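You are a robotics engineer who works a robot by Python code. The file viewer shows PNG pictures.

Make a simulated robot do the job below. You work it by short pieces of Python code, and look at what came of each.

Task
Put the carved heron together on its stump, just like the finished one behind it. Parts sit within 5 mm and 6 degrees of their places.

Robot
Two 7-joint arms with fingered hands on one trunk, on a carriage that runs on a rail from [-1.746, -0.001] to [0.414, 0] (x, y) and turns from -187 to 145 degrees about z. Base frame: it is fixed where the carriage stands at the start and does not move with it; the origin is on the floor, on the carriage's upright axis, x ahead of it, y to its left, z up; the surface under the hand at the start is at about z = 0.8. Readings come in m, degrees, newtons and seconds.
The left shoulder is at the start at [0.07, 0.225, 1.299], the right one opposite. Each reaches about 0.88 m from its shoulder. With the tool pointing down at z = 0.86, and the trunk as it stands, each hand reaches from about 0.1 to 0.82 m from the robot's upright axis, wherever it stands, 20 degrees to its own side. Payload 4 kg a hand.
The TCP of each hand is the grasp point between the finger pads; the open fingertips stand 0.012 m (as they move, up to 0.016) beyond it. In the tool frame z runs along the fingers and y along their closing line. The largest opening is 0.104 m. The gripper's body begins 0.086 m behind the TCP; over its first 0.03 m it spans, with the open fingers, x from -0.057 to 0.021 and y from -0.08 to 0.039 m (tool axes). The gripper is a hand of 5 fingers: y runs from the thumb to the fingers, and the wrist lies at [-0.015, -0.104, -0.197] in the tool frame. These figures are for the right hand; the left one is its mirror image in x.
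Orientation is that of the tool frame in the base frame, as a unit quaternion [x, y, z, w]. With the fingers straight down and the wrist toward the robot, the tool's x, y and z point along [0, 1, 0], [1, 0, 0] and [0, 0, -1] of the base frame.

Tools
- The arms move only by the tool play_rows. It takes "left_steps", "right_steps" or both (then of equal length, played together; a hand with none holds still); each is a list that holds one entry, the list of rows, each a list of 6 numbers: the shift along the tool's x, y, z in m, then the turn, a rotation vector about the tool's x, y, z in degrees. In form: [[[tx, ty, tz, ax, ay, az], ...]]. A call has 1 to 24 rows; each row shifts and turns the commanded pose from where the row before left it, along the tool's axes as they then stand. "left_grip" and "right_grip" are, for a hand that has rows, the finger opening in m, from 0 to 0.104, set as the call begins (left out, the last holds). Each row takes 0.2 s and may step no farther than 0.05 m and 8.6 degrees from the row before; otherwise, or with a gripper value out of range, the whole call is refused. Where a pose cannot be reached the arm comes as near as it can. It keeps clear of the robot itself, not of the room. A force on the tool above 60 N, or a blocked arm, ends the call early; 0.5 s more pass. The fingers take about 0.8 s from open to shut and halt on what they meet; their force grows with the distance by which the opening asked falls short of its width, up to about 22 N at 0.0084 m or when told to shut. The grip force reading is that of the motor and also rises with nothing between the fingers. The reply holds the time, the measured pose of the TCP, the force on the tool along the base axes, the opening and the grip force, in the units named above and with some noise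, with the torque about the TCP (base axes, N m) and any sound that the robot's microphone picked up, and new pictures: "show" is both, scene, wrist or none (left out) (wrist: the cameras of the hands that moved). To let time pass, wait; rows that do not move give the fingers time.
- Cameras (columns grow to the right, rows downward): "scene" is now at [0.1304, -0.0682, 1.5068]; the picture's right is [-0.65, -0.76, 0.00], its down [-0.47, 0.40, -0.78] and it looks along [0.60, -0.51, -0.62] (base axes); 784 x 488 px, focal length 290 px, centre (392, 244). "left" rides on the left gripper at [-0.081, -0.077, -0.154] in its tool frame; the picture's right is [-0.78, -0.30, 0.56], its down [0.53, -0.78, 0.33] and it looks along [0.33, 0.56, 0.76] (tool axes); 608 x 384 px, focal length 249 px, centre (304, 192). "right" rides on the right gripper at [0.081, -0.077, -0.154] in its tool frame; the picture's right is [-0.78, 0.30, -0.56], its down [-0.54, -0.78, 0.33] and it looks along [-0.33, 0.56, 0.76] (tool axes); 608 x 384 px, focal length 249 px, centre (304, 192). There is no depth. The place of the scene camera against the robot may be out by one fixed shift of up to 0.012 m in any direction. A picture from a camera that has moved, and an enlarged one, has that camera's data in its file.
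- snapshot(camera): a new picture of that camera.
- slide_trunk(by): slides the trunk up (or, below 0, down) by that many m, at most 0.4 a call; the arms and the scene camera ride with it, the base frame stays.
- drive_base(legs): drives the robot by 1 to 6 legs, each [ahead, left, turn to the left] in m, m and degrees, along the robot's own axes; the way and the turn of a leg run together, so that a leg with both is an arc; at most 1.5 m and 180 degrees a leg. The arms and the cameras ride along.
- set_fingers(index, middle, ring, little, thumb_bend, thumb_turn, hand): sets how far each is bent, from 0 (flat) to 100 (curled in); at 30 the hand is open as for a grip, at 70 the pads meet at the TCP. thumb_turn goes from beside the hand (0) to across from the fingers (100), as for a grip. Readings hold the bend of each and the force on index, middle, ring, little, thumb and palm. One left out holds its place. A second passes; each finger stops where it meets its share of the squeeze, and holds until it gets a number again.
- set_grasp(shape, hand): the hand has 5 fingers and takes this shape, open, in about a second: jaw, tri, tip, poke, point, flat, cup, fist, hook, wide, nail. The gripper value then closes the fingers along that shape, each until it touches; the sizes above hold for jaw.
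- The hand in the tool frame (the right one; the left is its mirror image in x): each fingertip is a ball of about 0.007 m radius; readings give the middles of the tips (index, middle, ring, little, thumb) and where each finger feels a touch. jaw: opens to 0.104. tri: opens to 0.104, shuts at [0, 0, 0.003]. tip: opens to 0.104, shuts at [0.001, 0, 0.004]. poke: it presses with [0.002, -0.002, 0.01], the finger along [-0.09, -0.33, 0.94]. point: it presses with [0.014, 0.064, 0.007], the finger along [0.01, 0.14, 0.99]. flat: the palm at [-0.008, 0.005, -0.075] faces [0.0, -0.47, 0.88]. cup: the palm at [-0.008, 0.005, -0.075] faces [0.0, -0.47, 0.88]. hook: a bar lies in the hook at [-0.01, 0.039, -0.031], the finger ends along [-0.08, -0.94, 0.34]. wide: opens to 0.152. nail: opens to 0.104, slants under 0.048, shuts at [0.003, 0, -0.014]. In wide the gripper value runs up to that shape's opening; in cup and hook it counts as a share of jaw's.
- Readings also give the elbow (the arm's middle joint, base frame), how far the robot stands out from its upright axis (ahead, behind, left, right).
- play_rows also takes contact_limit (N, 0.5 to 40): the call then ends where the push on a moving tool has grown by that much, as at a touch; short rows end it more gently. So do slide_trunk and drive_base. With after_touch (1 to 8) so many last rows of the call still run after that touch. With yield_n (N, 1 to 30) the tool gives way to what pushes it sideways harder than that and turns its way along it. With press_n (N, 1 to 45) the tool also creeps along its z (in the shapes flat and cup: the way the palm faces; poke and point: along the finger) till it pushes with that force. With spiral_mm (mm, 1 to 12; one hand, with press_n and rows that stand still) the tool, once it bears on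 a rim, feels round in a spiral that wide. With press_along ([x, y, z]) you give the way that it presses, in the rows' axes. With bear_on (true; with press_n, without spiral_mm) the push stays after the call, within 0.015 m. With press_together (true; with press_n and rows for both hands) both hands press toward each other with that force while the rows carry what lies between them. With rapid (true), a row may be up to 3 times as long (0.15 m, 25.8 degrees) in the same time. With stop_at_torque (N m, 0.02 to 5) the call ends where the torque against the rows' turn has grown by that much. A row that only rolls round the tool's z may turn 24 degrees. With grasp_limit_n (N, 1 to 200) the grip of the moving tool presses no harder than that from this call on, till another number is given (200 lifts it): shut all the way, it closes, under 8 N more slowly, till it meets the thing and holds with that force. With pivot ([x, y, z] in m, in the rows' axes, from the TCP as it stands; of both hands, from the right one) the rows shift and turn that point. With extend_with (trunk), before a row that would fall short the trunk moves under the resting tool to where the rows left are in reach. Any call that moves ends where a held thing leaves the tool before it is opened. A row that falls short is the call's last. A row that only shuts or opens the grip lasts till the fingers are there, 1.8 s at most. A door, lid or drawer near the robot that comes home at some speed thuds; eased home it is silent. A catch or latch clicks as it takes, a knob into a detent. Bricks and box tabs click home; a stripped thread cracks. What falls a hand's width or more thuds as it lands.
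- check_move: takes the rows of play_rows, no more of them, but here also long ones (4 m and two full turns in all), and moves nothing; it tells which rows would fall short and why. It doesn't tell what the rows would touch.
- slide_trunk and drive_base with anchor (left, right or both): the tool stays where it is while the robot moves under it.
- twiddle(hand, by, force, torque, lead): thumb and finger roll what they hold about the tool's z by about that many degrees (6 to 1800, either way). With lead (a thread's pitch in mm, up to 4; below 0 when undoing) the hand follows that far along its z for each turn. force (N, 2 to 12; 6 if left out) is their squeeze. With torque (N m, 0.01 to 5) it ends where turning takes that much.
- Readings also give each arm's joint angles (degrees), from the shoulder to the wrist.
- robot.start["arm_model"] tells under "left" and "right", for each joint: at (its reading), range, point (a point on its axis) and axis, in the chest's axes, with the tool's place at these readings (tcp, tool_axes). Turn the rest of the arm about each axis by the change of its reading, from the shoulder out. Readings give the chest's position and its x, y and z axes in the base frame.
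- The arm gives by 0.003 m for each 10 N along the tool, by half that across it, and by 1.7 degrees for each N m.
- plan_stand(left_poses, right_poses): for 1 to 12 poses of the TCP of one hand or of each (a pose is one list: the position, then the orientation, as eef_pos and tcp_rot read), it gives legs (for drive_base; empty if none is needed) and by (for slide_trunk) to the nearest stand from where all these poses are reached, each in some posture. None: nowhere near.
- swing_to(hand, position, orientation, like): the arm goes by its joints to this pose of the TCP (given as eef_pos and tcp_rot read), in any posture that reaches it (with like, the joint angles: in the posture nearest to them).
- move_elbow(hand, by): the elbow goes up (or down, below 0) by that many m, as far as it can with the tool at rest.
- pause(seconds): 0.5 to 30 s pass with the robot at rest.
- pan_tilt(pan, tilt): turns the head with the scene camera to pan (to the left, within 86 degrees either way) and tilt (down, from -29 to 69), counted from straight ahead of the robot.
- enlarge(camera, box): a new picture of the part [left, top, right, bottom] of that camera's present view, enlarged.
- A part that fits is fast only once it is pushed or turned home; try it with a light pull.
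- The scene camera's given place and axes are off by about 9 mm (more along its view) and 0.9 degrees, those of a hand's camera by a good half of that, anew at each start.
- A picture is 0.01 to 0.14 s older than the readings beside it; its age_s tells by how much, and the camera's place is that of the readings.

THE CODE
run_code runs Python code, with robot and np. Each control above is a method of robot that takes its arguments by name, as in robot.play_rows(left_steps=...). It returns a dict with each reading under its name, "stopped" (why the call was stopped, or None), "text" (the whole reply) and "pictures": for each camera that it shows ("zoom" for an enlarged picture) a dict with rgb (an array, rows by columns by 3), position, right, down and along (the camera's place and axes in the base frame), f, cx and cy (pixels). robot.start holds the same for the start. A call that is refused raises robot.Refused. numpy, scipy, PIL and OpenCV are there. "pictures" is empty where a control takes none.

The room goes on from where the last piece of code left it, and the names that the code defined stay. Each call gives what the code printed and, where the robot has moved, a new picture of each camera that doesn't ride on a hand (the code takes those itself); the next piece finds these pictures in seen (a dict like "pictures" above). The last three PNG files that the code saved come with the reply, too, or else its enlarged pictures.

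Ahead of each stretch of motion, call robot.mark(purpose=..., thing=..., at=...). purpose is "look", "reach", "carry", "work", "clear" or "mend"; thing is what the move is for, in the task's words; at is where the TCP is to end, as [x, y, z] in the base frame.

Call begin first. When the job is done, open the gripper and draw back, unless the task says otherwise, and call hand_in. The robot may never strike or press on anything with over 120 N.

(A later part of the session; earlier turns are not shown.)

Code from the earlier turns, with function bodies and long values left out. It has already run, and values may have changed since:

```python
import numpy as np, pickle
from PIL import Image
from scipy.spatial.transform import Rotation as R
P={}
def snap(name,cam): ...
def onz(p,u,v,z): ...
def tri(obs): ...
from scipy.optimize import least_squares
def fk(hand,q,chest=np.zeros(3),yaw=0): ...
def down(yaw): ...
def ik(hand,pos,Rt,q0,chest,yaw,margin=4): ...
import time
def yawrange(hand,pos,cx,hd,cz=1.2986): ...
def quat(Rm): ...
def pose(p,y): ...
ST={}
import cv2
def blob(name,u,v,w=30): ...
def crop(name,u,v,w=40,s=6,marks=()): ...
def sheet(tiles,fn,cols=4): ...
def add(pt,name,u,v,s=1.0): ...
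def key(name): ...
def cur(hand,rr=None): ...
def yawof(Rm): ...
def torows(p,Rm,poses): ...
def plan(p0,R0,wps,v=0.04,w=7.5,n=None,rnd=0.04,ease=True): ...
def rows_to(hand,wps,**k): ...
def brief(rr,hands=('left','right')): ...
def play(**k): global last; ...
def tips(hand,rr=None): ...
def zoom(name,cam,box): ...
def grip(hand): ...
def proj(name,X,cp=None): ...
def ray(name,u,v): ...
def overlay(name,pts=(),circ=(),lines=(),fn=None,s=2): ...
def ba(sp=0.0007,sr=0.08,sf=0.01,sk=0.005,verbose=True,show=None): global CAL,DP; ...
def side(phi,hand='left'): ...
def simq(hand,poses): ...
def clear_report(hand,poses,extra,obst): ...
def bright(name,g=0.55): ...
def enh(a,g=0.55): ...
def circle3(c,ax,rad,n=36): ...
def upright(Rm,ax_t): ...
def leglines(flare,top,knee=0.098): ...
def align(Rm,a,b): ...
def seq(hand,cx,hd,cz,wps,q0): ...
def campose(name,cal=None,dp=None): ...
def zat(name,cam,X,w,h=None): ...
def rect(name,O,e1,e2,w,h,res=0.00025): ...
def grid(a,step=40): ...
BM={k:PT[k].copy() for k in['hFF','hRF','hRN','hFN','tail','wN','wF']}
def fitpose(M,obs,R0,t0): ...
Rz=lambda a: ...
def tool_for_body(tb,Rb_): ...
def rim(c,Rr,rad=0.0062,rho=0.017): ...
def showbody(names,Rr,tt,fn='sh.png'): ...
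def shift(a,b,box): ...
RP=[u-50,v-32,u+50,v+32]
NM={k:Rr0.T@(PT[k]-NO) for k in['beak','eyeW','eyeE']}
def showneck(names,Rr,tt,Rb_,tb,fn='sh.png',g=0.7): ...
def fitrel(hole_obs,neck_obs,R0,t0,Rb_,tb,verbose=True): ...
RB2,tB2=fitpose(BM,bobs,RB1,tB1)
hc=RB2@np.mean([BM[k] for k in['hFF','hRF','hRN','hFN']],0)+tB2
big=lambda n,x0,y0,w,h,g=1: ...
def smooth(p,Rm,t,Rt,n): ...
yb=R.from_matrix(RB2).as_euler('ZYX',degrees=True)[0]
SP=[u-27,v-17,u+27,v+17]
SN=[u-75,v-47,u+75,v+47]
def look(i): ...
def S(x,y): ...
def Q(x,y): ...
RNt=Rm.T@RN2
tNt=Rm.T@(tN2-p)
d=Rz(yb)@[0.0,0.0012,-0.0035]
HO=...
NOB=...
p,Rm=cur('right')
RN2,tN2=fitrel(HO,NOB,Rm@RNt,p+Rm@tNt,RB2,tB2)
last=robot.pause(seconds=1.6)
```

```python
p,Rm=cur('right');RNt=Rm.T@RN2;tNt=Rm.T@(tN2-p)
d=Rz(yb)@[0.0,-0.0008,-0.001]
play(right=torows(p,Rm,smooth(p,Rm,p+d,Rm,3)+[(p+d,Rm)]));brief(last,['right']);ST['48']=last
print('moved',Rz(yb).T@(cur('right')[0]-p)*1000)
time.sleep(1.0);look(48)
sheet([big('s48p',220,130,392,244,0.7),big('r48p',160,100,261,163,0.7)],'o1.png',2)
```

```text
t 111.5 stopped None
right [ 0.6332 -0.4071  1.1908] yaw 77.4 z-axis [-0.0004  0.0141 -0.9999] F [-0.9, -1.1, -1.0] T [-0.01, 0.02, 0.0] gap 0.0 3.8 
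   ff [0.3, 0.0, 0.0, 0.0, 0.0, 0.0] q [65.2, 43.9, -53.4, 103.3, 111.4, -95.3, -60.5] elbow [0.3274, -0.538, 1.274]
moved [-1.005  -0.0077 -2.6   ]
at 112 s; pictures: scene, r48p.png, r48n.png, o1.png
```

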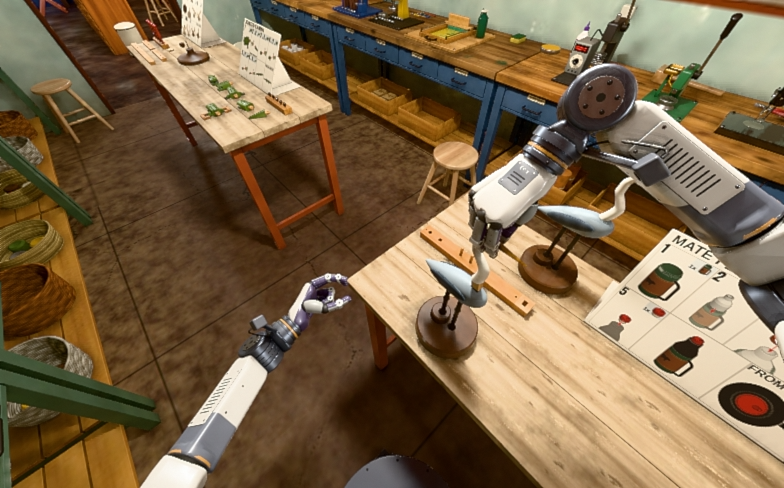

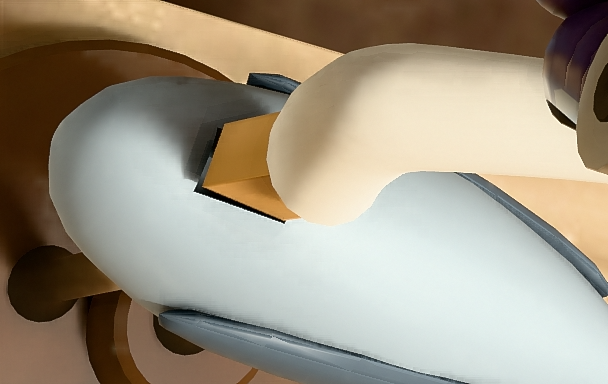

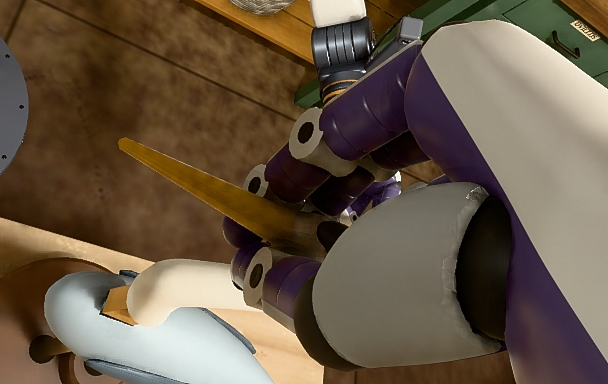

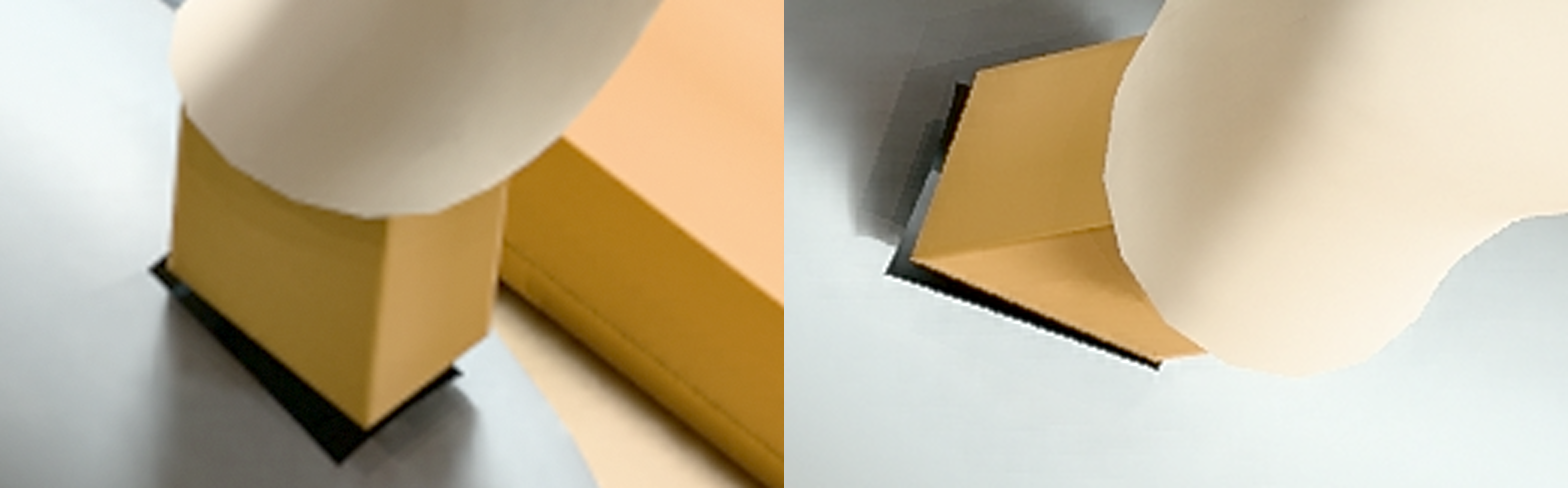

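```python
HO=[('hRF','s48p',*S(148,269)),('hFF','s48p',*S(338,465)),('hFN','s48p',*S(463,374)),('hFN','r48p',*Q(885,275)),('hFF','r48p',*Q(955,84)),('hRN','r48p',*Q(1159,372))]
NOB=[('pRR','s48p',*S(166,269),1.5),('pFR','s48p',*S(365,431),1.5),('pFL','s48p',*S(490,335),1.5),('pFR','r48p',*Q(977,71),1),('pFL','r48p',*Q(911,260),1),('pRL','r48p',*Q(1160,360),1),('beak','r48n',122,143,4)]
p,Rm=cur('right')
RN2,tN2=fitrel(HO,NOB,Rm@RNt,p+Rm@tNt,RB2,tB2)
```

```text
{'s': [[0.2, 0.6], [0.3, 0.5], [1.0, -0.3]], 'r': [[5.1, -0.9], [4.3, -2.6], [4.6, -0.3]]}
{'pRR/s48p': [-0.7, 0.7], 'pFR/s48p': [0.4, -1.2], 'pFL/s48p': [-0.7, -1.1], 'pFR/r48p': [-0.0, 0.3], 'pFL/r48p': [0.4, -0.6], 'pRL/r48p': [-1.8, -0.1], 'beak/r48n': [-2.5, -1.2]}
sd [0.0975 0.0915 0.2135 0.5216 0.3872 0.4942]
neck yaw,pitch,roll [173.6714 -10.863    3.3279] body [173.8517   0.417   -0.163 ]
  pFL [9.5  5.75 5.8 ]
  pFR [ 9.59 -5.83  5.11]
  pRL [-7.96  5.82  2.32]
  pRR [-7.86 -5.76  1.62]
at 112 s; pictures: none, as the robot has not moved
```

```python
p,Rm=cur('right');RNt=Rm.T@RN2;tNt=Rm.T@(tN2-p)
d=Rz(yb)@[0.0,0.0,-0.004]
play(right=torows(p,Rm,smooth(p,Rm,p+d,Rm,4)+[(p+d,Rm)]));brief(last,['right']);ST['49']=last
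print('moved',Rz(yb).T@(cur('right')[0]-p)*1000)
time.sleep(1.0);look(49)
print('beak',shift('r48n','r49n',(110,132,150,165)),'neck',shift('r48p','r49p',(275,40,420,110)))
sheet([big('s49p',220,130,392,244,0.7),big('r49p',160,100,261,163,0.7)],'o1.png',2)
```

```text
t 112.6 stopped None
right [ 0.633  -0.4066  1.1872] yaw 77.4 z-axis [-0.0002  0.0161 -0.9999] F [-0.4, -0.4, 0.1] T [-0.02, 0.02, 0.04] gap 0.0 3.7 
   ff [0.2, 0.0, 0.1, 0.0, 0.0, 0.1] q [64.7, 43.9, -53.5, 103.3, 111.0, -95.0, -60.8] elbow [0.3244, -0.5362, 1.2698]
moved [ 0.2524 -0.4757 -3.6   ]
beak (np.int64(-1), np.int64(0), 0.92) neck (np.int64(6), np.int64(-1), 0.96)
at 113 s; pictures: scene, r49p.png, r49n.png, o1.png
```

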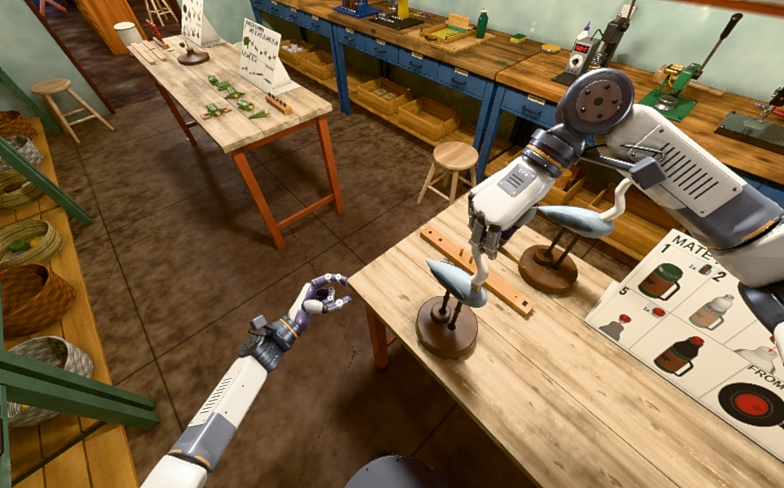

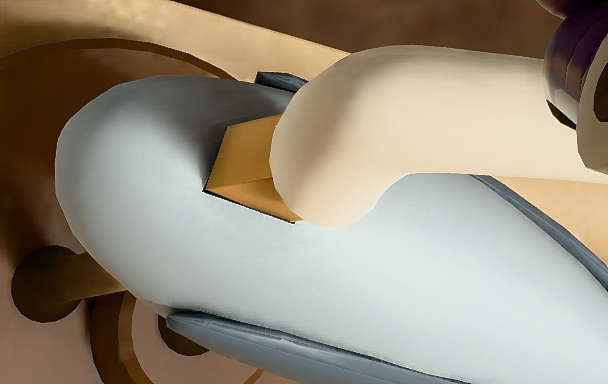

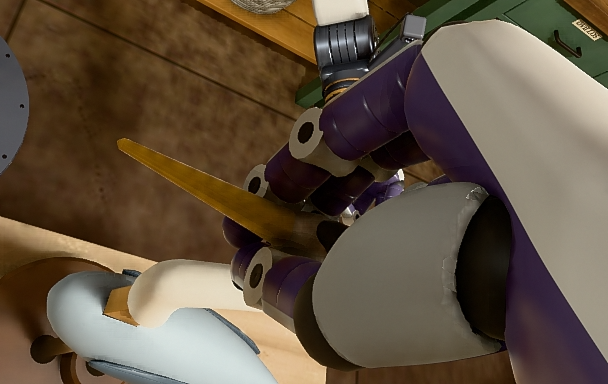

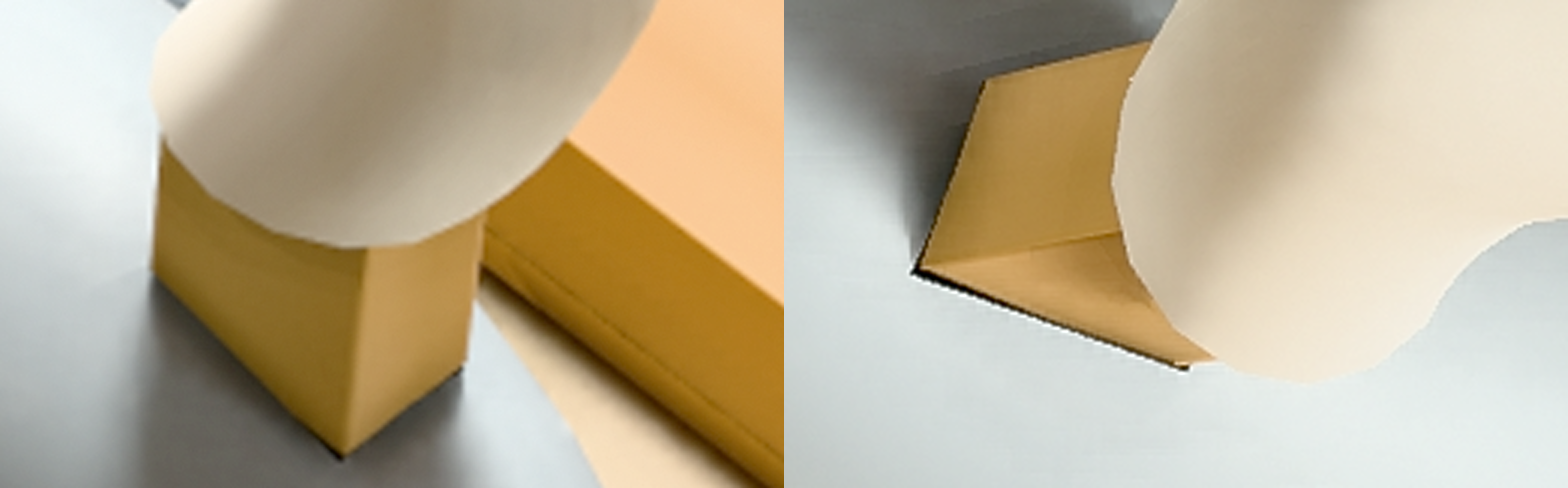

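```python
HO=[('hFF','s49p',*S(339,464)),('hFN','s49p',*S(464,374)),('hFN','r49p',*Q(910,273)),('hRN','r49p',*Q(1188,372))]
NOB=[('pFR','s49p',*S(345,454),1.5),('pFL','s49p',*S(466,365),1.5),('pFR','r49p',*Q(986,82),1),('pFL','r49p',*Q(923,268),1),('beak','r49n',121,143,3)]
Image.fromarray(P['s49n']['rgb']).save('o2.png')
p,Rm=cur('right')
bk=proj('s49n',Rm@RNt@NM['beak']+p+Rm@tNt);print(bk)
sh=shift('s46n','s49n',(505,255,540,282));print(sh)
NOB.append(('beak','s49n',531+sh[0],273+sh[1],3))
RN2,tN2=fitrel(HO,NOB,Rm@RNt,p+Rm@tNt,RB2,tB2)
print('in tool: peg',Rm.T@(tN2-p),'eyes',Rm.T@(RN2@(NM['eyeW']+NM['eyeE'])/2+tN2-p))
```

```text
[514.4052 290.8344]
(np.int64(9), np.int64(19), 0.73)
{'s': [[0.3, 0.4], [1.0, -0.1]], 'r': [[-0.5, 11.4], [-0.5, 11.9]]}
{'pFR/s49p': [0.1, 0.9], 'pFL/s49p': [0.5, -1.4], 'pFR/r49p': [0.5, -0.2], 'pFL/r49p': [-0.4, -0.2], 'beak/r49n': [-7.5, 2.3], 'beak/s49n': [-17.8, -0.7]}
sd [0.1133 0.1672 0.2624 0.4903 0.4046 0.9034]
neck yaw,pitch,roll [173.7643 -10.1576   2.2693] body [173.8517   0.417   -0.163 ]
  pFL [8.98 5.65 1.12]
  pFR [ 9.04 -5.94  0.63]
  pRL [-8.52  5.69 -2.15]
  pRR [-8.45 -5.9  -2.63]
in tool: peg [-0.0034 -0.0061  0.1267] eyes [-0.0041  0.0018 -0.014 ]
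at 113 s; pictures: o2.png
```

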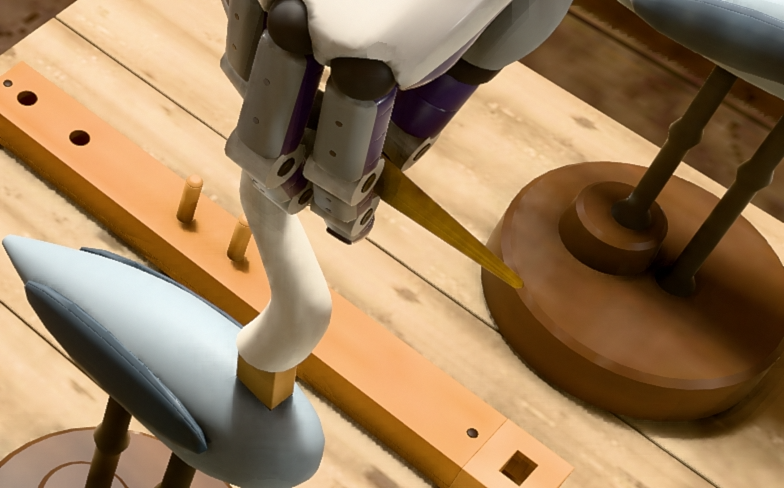

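```python
p,Rm=cur('right');RNt=Rm.T@RN2;tNt=Rm.T@(tN2-p)
d=Rz(yb)@[-0.0004,0.0002,-0.003]
play(right=torows(p,Rm,smooth(p,Rm,p+d,Rm,3)+[(p+d,Rm)]));brief(last,['right']);ST['50']=last
print('moved',Rz(yb).T@(cur('right')[0]-p)*1000)
time.sleep(1.0);look(50)
print('beak',shift('r49n','r50n',(110,132,150,165)),'neck',shift('r49p','r50p',(275,40,420,110)),'wing',shift('r49p','r50p',(155,300,225,340)))
sheet([big('s50p',220,130,392,244,0.7),big('r50p',160,100,261,163,0.7),P['s50n']['rgb'],P['r50n']['rgb']],'o1.png',2)
```

```text
t 113.9 stopped stopped in row 4 (right hand): the held thing left the tool; the commanded pose is now the measured one
right [ 0.6329 -0.4065  1.1857] yaw 77.4 z-axis [-0.0004  0.0141 -0.9999] F [0.0, -0.1, 0.4] T [0.03, 0.01, 0.0] gap 0.0 6.2 
   ff [0.7, 0.0, 0.0, 0.1, 0.6, 0.1] q [64.5, 44.0, -53.6, 103.4, 110.8, -94.9, -61.0] elbow [0.3259, -0.5371, 1.2721]
moved [ 0.1101 -0.0887 -1.5   ]
beak (np.int64(4), np.int64(2), 0.93) neck (np.int64(6), np.int64(1), 0.96) wing (np.int64(4), np.int64(3), 0.98)
at 114 s; pictures: scene, r50p.png, r50n.png, o1.png
```

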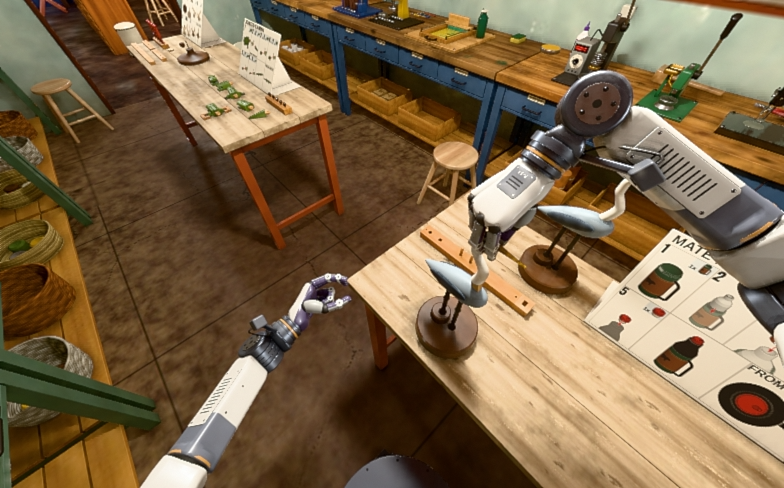

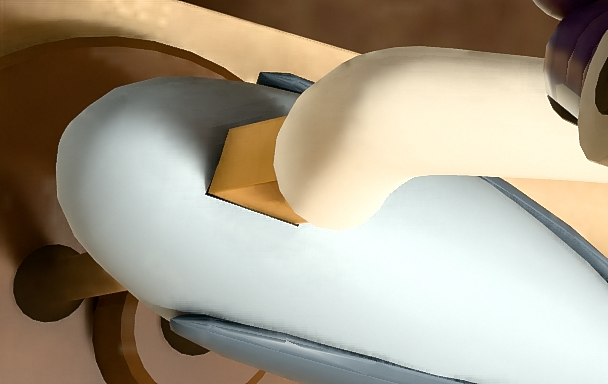

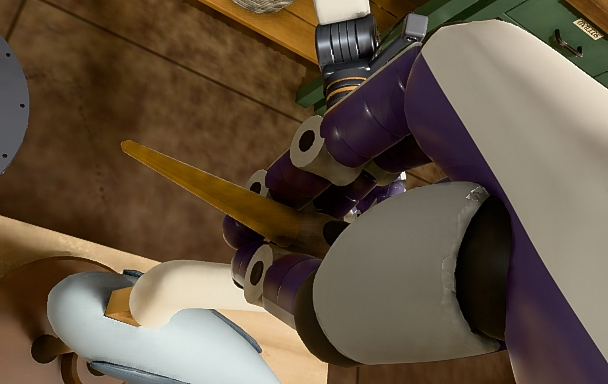

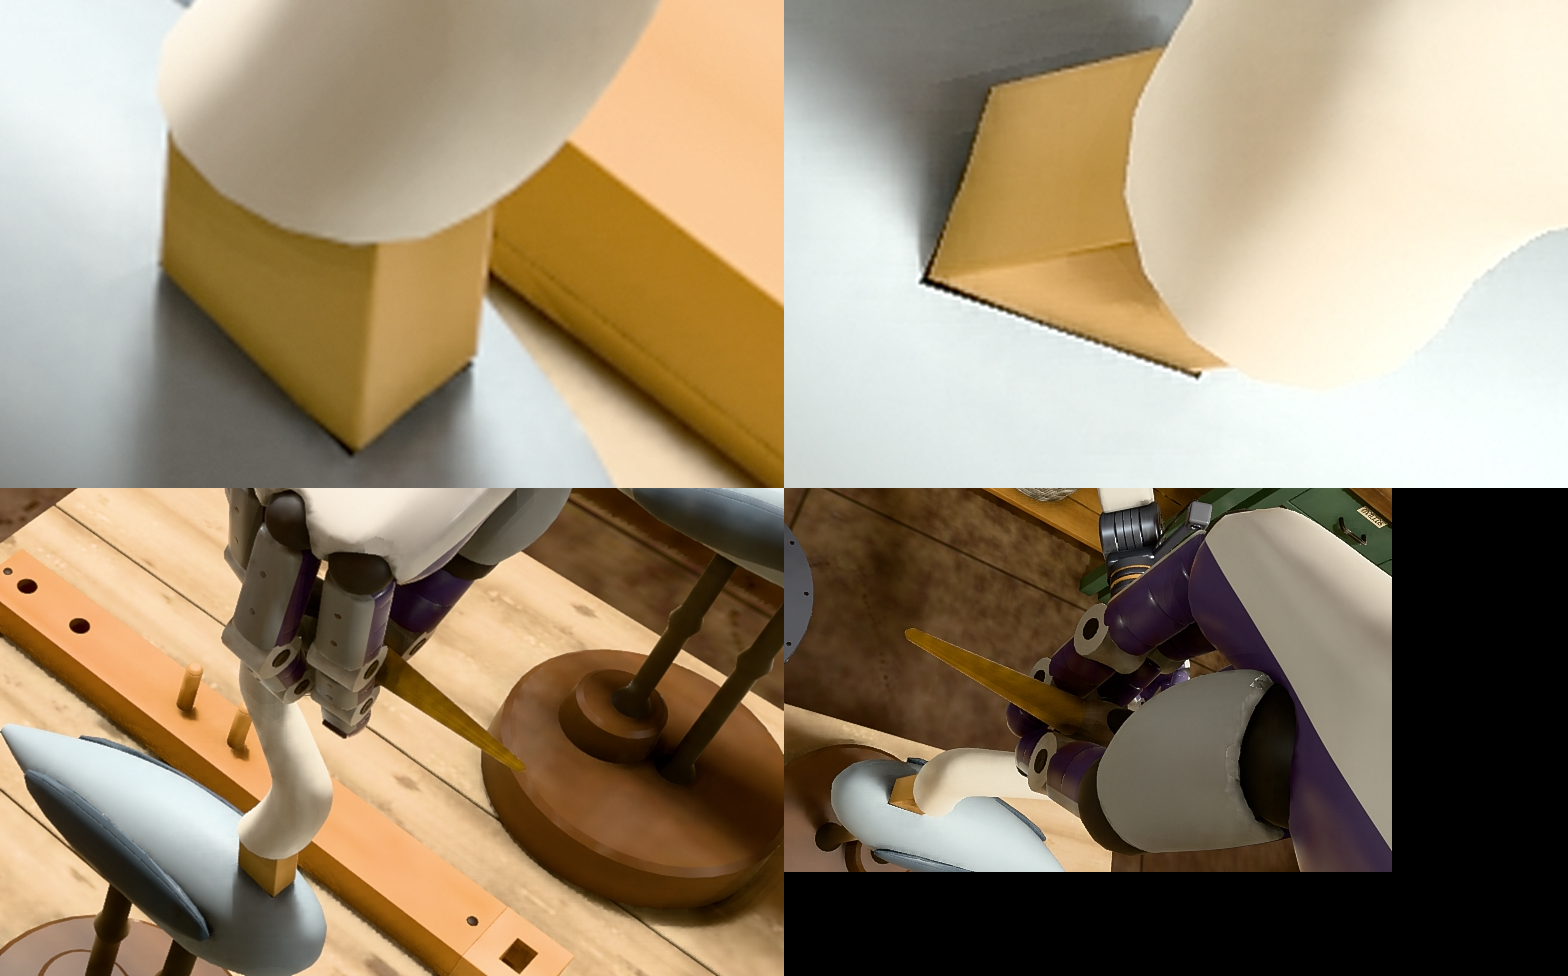

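```python
grip('right')
HO=[('hFF','s50p',*S(352,457)),('hFN','s50p',*S(474,365)),('hRF','s50p',*S(158,264)),('hFN','r50p',*Q(920,282)),('hRN','r50p',*Q(1199,379))]
NOB=[('pFR','s50p',*S(357,449),2),('pFL','s50p',*S(477,357),2),('pFR','r50p',*Q(992,88),1),('pFL','r50p',*Q(930,277),1),('beak','r50n',125,145,3),('beak','s50n',523,280,3)]
p,Rm=cur('right')
RN2,tN2=fitrel(HO,NOB,RN2,tN2,RB2,tB2)
print('in tool: peg',Rm.T@(tN2-p),'eyes',Rm.T@(RN2@(NM['eyeW']+NM['eyeE'])/2+tN2-p))
zoom('r50h','right',[270,190,370,253]);zoom('l50','left',[500,250,608,384])
sheet([cv2.resize(enh(P['r50h']['rgb'],0.45),(784,488)),cv2.resize(enh(P['l50']['rgb'],0.7),(784,488))],'sh.png',2)
```

```text
tips [[0.008, 0.0033, 0.0038], [-0.0095, 0.003, 0.003], [-0.0255, -0.004, -0.0652], [-0.0369, -0.006, -0.0697], [0.0001, -0.007, 0.0016]] 
 touch [[0.0079, 0.0046, -0.0163], None, None, None, [0.0003, -0.0063, -0.0172]] 
 bend [70.0, 71.0, 100.0, 100.0, 71.0, 100.0]
{'s': [[2.6, -0.8], [2.8, -1.7], [1.8, -0.1]], 'r': [[1.4, 10.7], [1.2, 10.6]]}
{'pFR/s50p': [1.0, 1.1], 'pFL/s50p': [1.0, -0.7], 'pFR/r50p': [0.5, 0.0], 'pFL/r50p': [0.1, -0.2], 'beak/r50n': [-1.2, 4.0], 'beak/s50n': [-3.8, 2.6]}
sd [0.1336 0.1791 0.3017 0.4711 0.2471 0.9804]
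neck yaw,pitch,roll [174.4801 -11.1639   2.4877] body [173.8517   0.417   -0.163 ]
  pFL [9.06 5.75 1.22]
  pFR [ 9.29 -5.84  0.69]
  pRL [-8.38  5.56 -2.35]
  pRR [-8.15 -6.02 -2.88]
in tool: peg [-0.0033 -0.0059  0.1253] eyes [-0.0063  0.0026 -0.0153]
at 114 s; pictures: r50h.png, l50.png, sh.png
```

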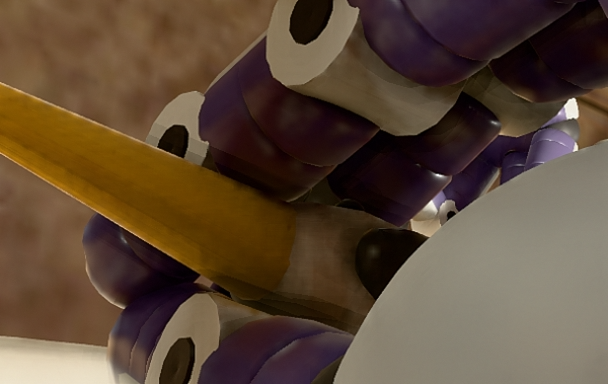

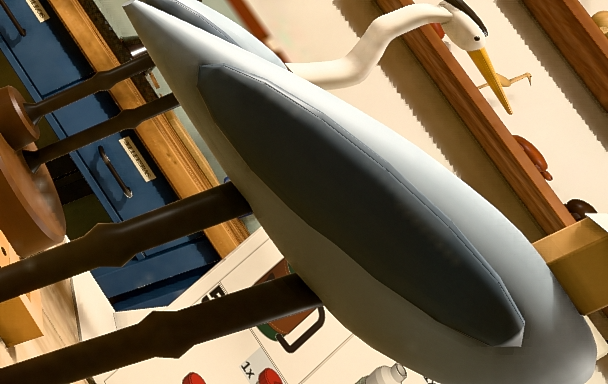

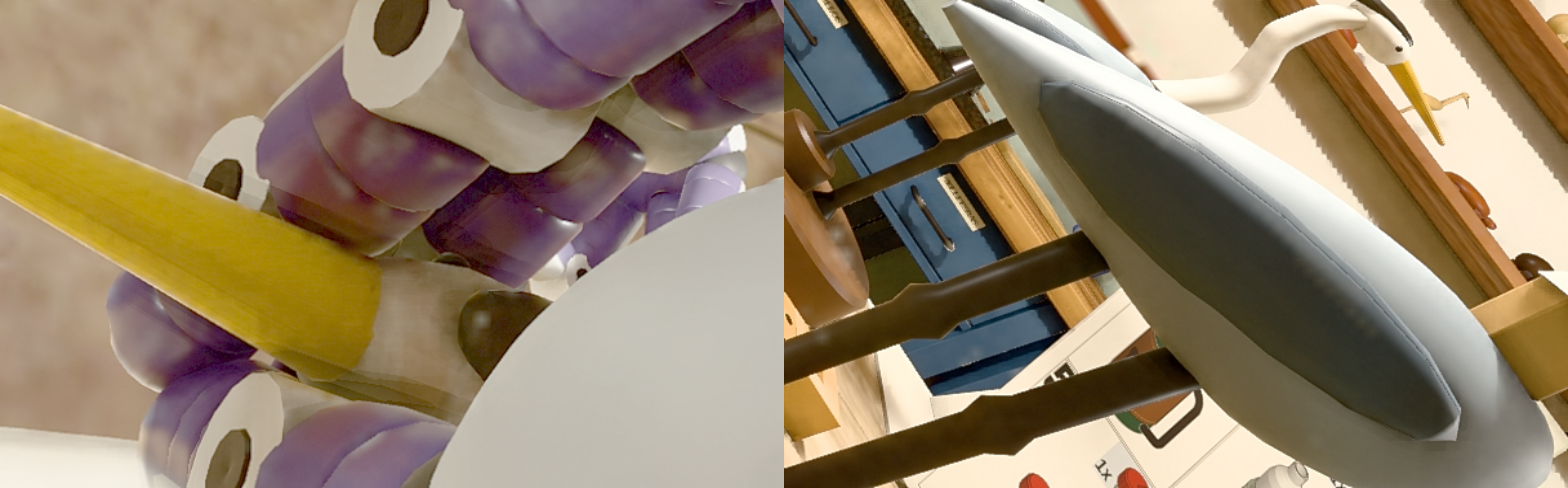

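```python
p,Rm=cur('right')
d=Rz(yb)@[0.013,0.0025,-0.0005]
play(right=torows(p,Rm,smooth(p,Rm,p+d,Rm,7)+[(p+d,Rm)]));brief(last,['right']);grip('right');ST['51']=last
print('moved',Rz(yb).T@(cur('right')[0]-p)*1000)
time.sleep(1.0)
def look(i):
    zoom('s%dp'%i,'scene',SP);zoom('s%dn'%i,'scene',SN);snap('r%d'%i,'right')
    u,v=proj('r%d'%i,hc);zoom('r%dp'%i,'right',[u-48,v-32,u+52,v+32]);zoom('r%dn'%i,'right',[200,130,440,300]);zoom('l%dp'%i,'left',[548,330,608,384])
    sheet([big('s%dp'%i,220,130,392,244,0.7),big('r%dp'%i,160,100,261,163,0.7),P['s%dn'%i]['rgb'],P['r%dn'%i]['rgb'],enh(P['l%dp'%i]['rgb'],0.7)],'o1.png',2)
look(51)
```

```text
t 115.6 stopped None
right [ 0.6204 -0.4066  1.1829] yaw 77.4 z-axis [ 0.0015  0.0139 -0.9999] F [-0.4, -0.1, -1.0] T [0.02, 0.03, 0.01] gap 0.0 4.3 
   ff [0.6, 0.1, 0.0, 0.0, 0.5, 0.1] q [63.5, 46.2, -52.8, 105.4, 111.5, -94.8, -61.2] elbow [0.3105, -0.5408, 1.2707]
 tips [[0.008, 0.0033, 0.0038], [-0.0095, 0.003, 0.003], [-0.0255, -0.0048, -0.0636], [-0.036, -0.0065, -0.0681], [-0.0005, -0.0056, 0.0028]] 
 touch [[0.0075, 0.0035, -0.0159], None, None, None, [0.0004, -0.0069, -0.0184]] 
 bend [71.0, 71.0, 100.0, 100.0, 70.0, 100.0]
moved [12.4174  1.4382 -2.8   ]
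at 116 s; pictures: scene, r51n.png, l51p.png, o1.png
```

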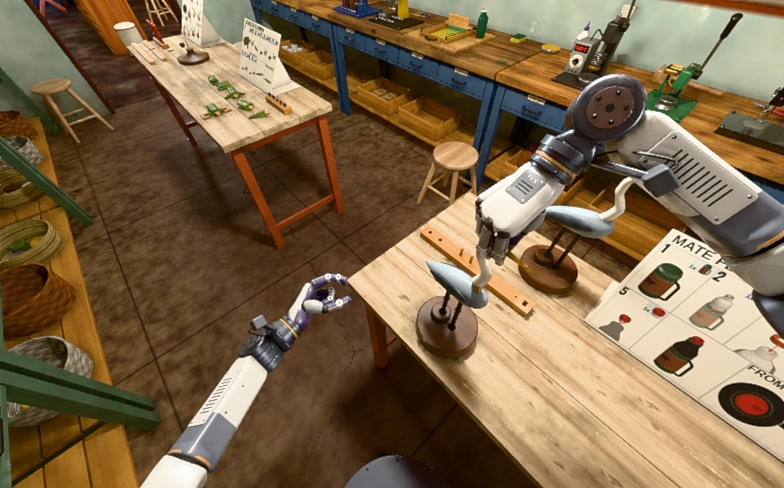

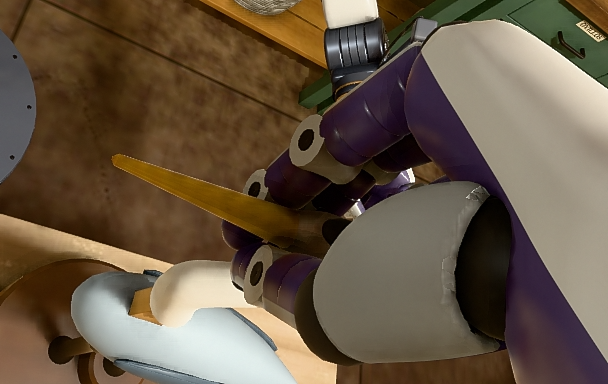

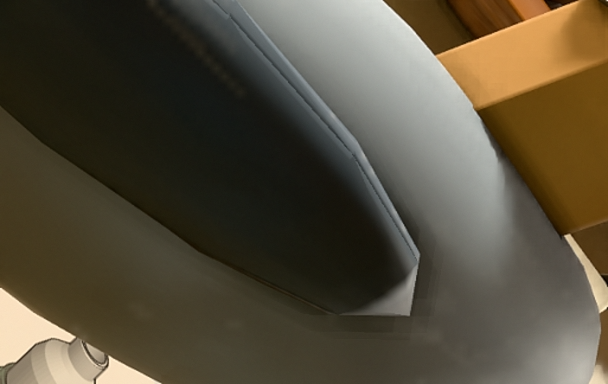

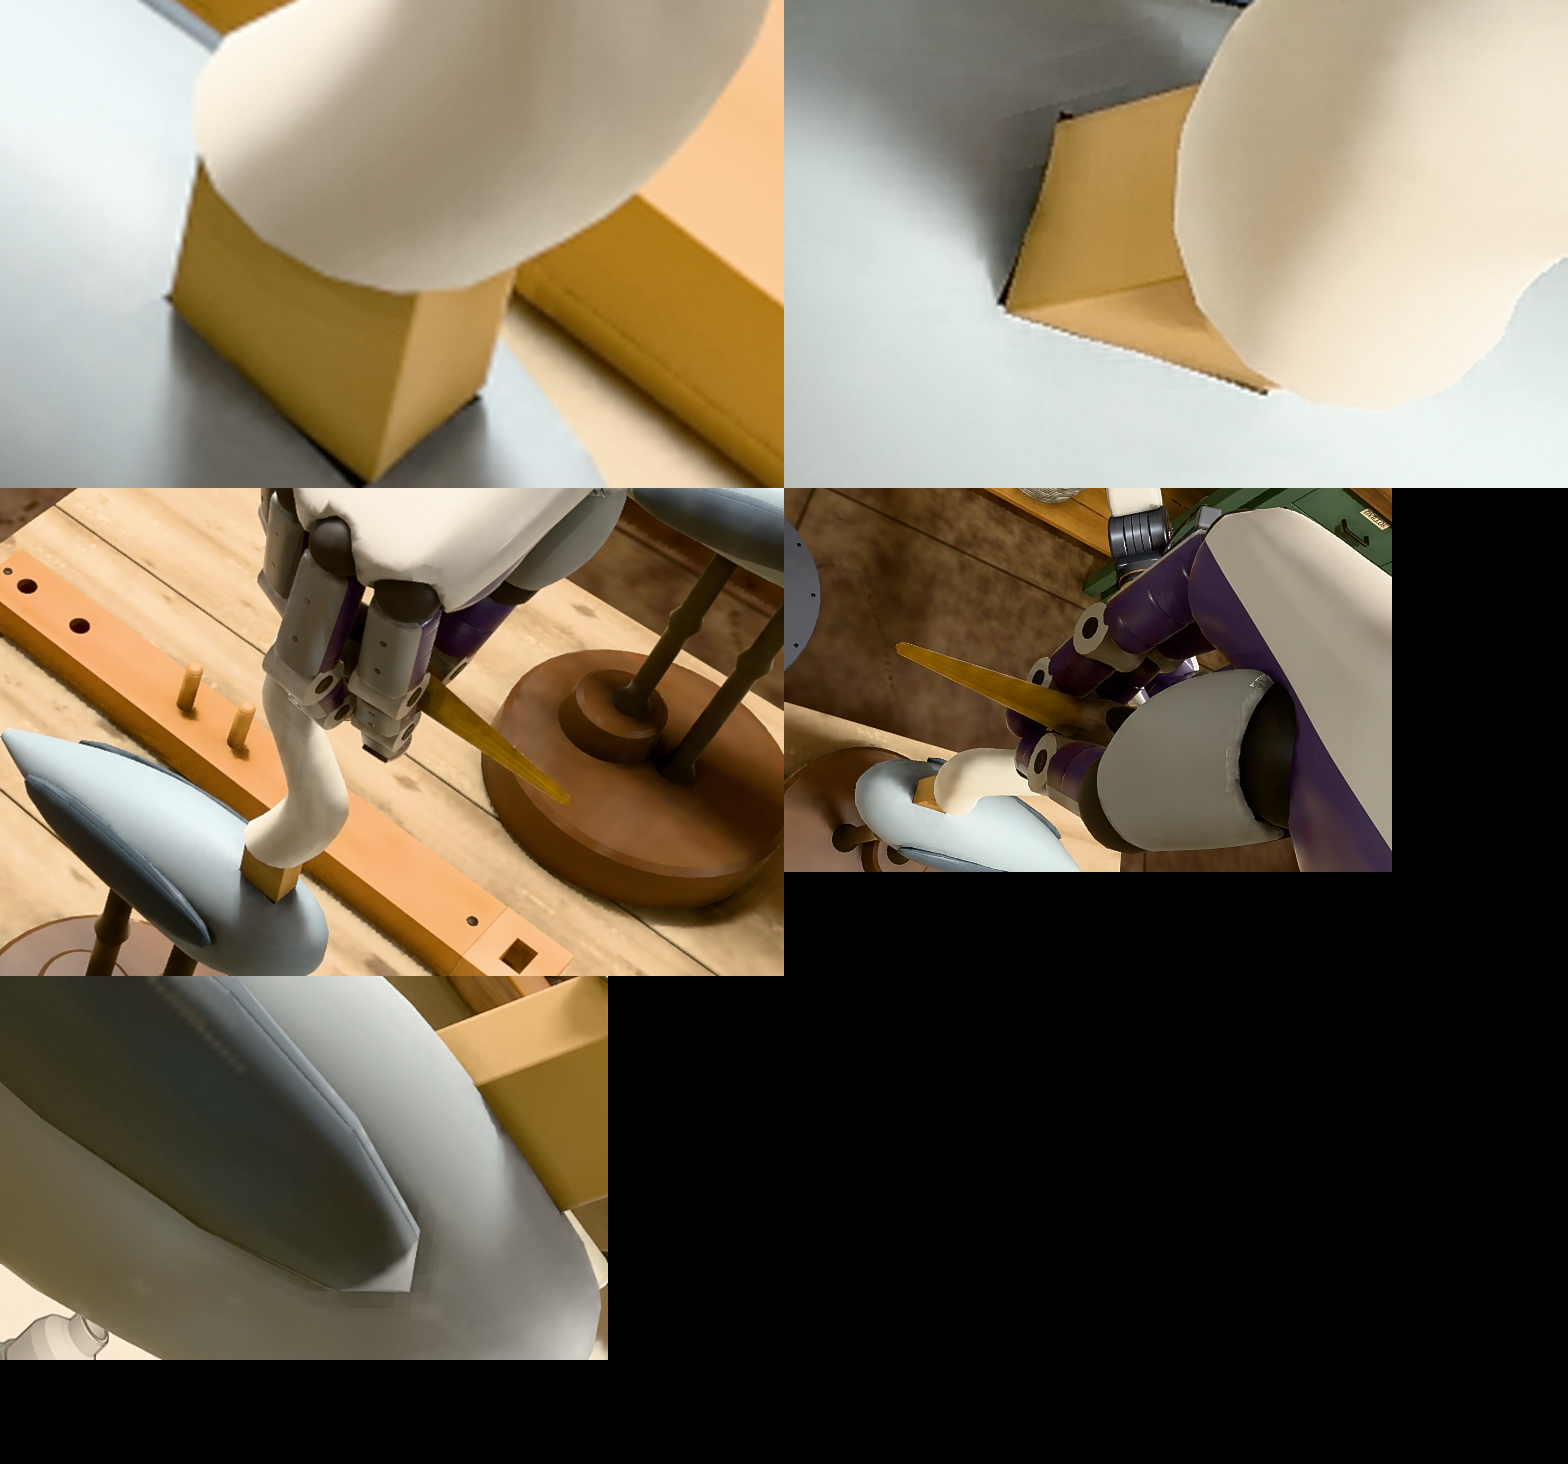

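```python
def edgefit(bobs,nobs,eobs,RBa,tBa,RNa,tNa):
    RBx,tBx=fitpose(BM,bobs,RBa,tBa);hcx=RBx@np.mean([BM[k] for k in['hFF','hRF','hRN','hFN']],0)+tBx
    def f(x):
        Rr=R.from_rotvec(x[3:]).as_matrix()@RNa;tt=tNa+x[:3];res=[(proj(n,Rr@NM[k]+tt)-[u,v])/s for k,n,u,v,s in nobs]
        for k,n,u,v in eobs:
            a=proj(n,Rr@NM[k]+tt);b=proj(n,Rr@(NM[k]+[0,0,0.02])+tt);e=(b-a)/np.linalg.norm(b-a);res.append([(e[0]*(v-a[1])-e[1]*(u-a[0]))/1.5])
        return np.concatenate(res)
    s=least_squares(f,np.zeros(6),x_scale=0.001);Rr=R.from_rotvec(s.x[3:]).as_matrix()@RNa;tt=tNa+s.x[:3];print(np.round(s.fun,1))
    print('body',R.from_matrix(RBx).as_euler('ZYX',degrees=True),tBx,'socket',hcx,'\nneck',R.from_matrix(Rr).as_euler('ZYX',degrees=True),'peg bottom in socket frame',np.round(RBx.T@(tt-hcx)*1000,1))
    return RBx,tBx,Rr,tt,hcx
bobs=[('hRF','s51p',*S(163,300),2),('hFN','s51p',*S(483,400),2),('hFN','r51p',*Q(997,305),3),('hRN','r51p',*Q(1266,395),3),('hFF','r51p',*Q(1061,110),3),('tail','s51n',5,247,2),('wF','s51n',211,453,3),('wF','l51p',409,315,8)]
nobs=[('beak','s51n',567,313,2),('beak','r51n',115,160,2)]
eobs=[('pRR','s51p',*S(172,298)),('pRR','s51p',*S(198,165)),('pFR','s51p',*S(373,480)),('pFR','s51p',*S(417,295)),('pFL','s51p',*S(484,388)),('pFL','s51p',*S(515,272)),('pFR','r51p',*Q(1058,122)),('pFR','r51p',*Q(1198,84)),('pFL','r51p',*Q(1006,311)),('pFL','r51p',*Q(1178,276))]
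RB3,tB3,RN3,tN3,hc3=edgefit(bobs,nobs,eobs,RB2,tB2,RN2,tN2)
```

```text
{'hRF/s51p': [1.5, -3.3], 'hFN/s51p': [-1.5, -1.0], 'hFN/r51p': [-2.4, -3.9], 'hRN/r51p': [-2.0, -2.9], 'hFF/r51p': [-2.1, -1.0], 'tail/s51n': [-0.6, 0.6], 'wF/s51n': [-1.0, 2.5], 'wF/l51p': [-15.7, 5.2]}
sd [0.5526 1.2245 0.5388 1.3052 0.4429 0.6273]
[ 0.2 -0.2 -0.5 -0.2  0.7  1.  -0.3  0.5 -1.4 -0.3  0.1 -0.6  0.4 -0.1]
body [174.5483  -0.353    0.3237] [ 0.6721 -0.4143  0.993 ] socket [ 0.6329 -0.4102  1.0621] 
neck [176.3844  -6.1381   1.1014] peg bottom in socket frame [-0.2  0.8  1.2]
at 116 s; pictures: none, as the robot has not moved
```

```python
for i,(a,b) in {49:((520,285),(121,143)),50:((523,280),(125,145)),51:((567,313),(115,160))}.items():
    X,e=tri([('s%dn'%i,*a),('r%dn'%i,*b)]);pp,Rr=cur('right',ST[str(i)]);print(i,X,e,'tool',Rr.T@(X-pp),pp,P['r%dn'%i]['position'],ST[str(i)]['chest position'])
p,Rm=cur('right');print('eyes',Rm.T@(RN3@(NM['eyeW']+NM['eyeE'])/2+tN3-p))
zoom('r51h','right',[270,190,370,253])
sheet([cv2.resize(enh(P['r50h']['rgb'],0.45),(784,488)),cv2.resize(enh(P['r51h']['rgb'],0.45),(784,488)),big('s50p',280,200,261,163,0.6),big('s51p',280,220,261,163,0.6)],'sh.png',2)
```

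```text
49 [ 0.5757 -0.4003  1.2023] [0.0002 0.0002] tool [ 0.0574 -0.0061 -0.015 ] [ 0.633  -0.4066  1.1872] [ 0.5387 -0.4673  1.3407] [0.4068, -0.0004, 1.3701]
50 [ 0.576  -0.4011  1.2039] [0.0004 0.0004] tool [ 0.0568 -0.0069 -0.0181] [ 0.6329 -0.4065  1.1857] [ 0.5388 -0.4665  1.3393] [0.4068, -0.0004, 1.3701]
51 [ 0.5621 -0.4043  1.1991] [0.0001 0.0001] tool [ 0.0574 -0.0103 -0.0163] [ 0.6204 -0.4066  1.1829] [ 0.5249 -0.4667  1.339 ] [0.4068, -0.0004, 1.3701]
eyes [-0.0048  0.0002 -0.021 ]
at 116 s; pictures: r51h.png, sh.png
```

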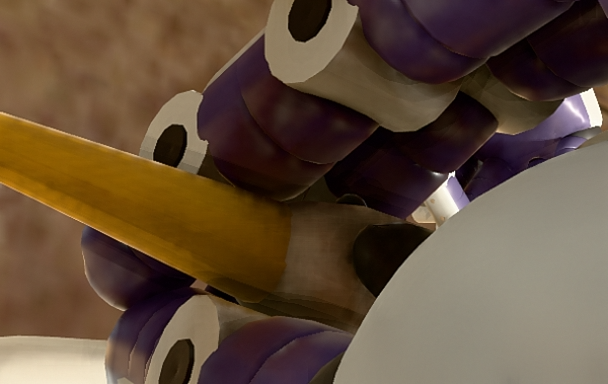

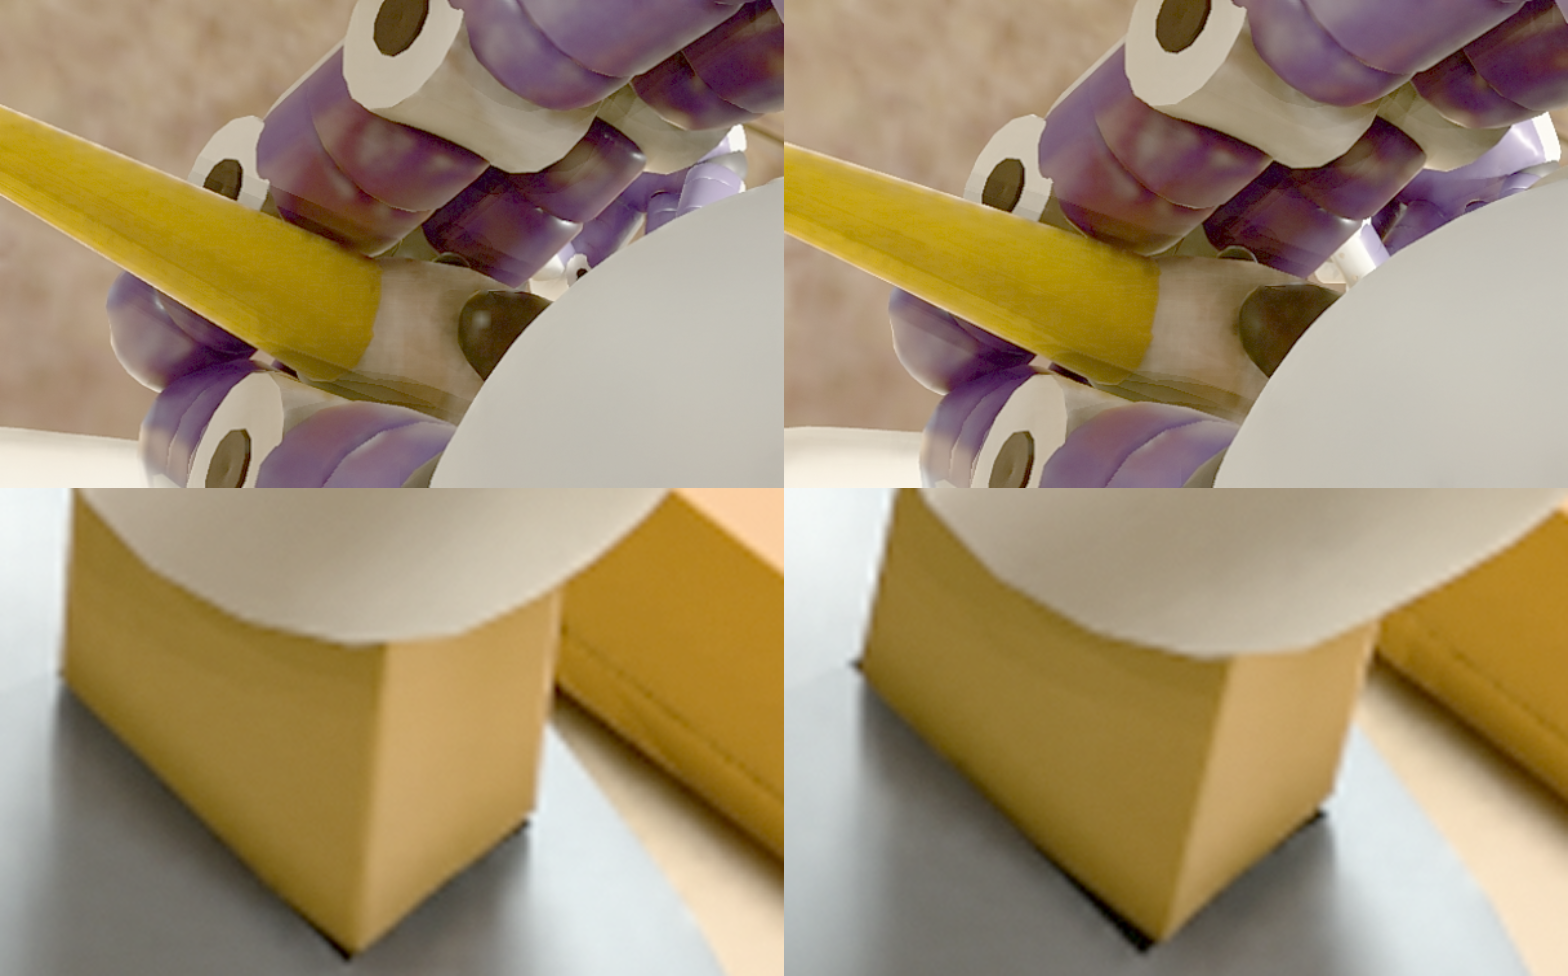

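```python
import inspect
look(52)
print(cur('right'))
```

```text
(array([ 0.6204, -0.4066,  1.1829]), array([[-0.9758,  0.2186,  0.0015],
       [ 0.2186,  0.9757,  0.0139],
       [ 0.0015,  0.0139, -0.9999]]))
at 116 s; pictures: r52n.png, l52p.png, o1.png
```

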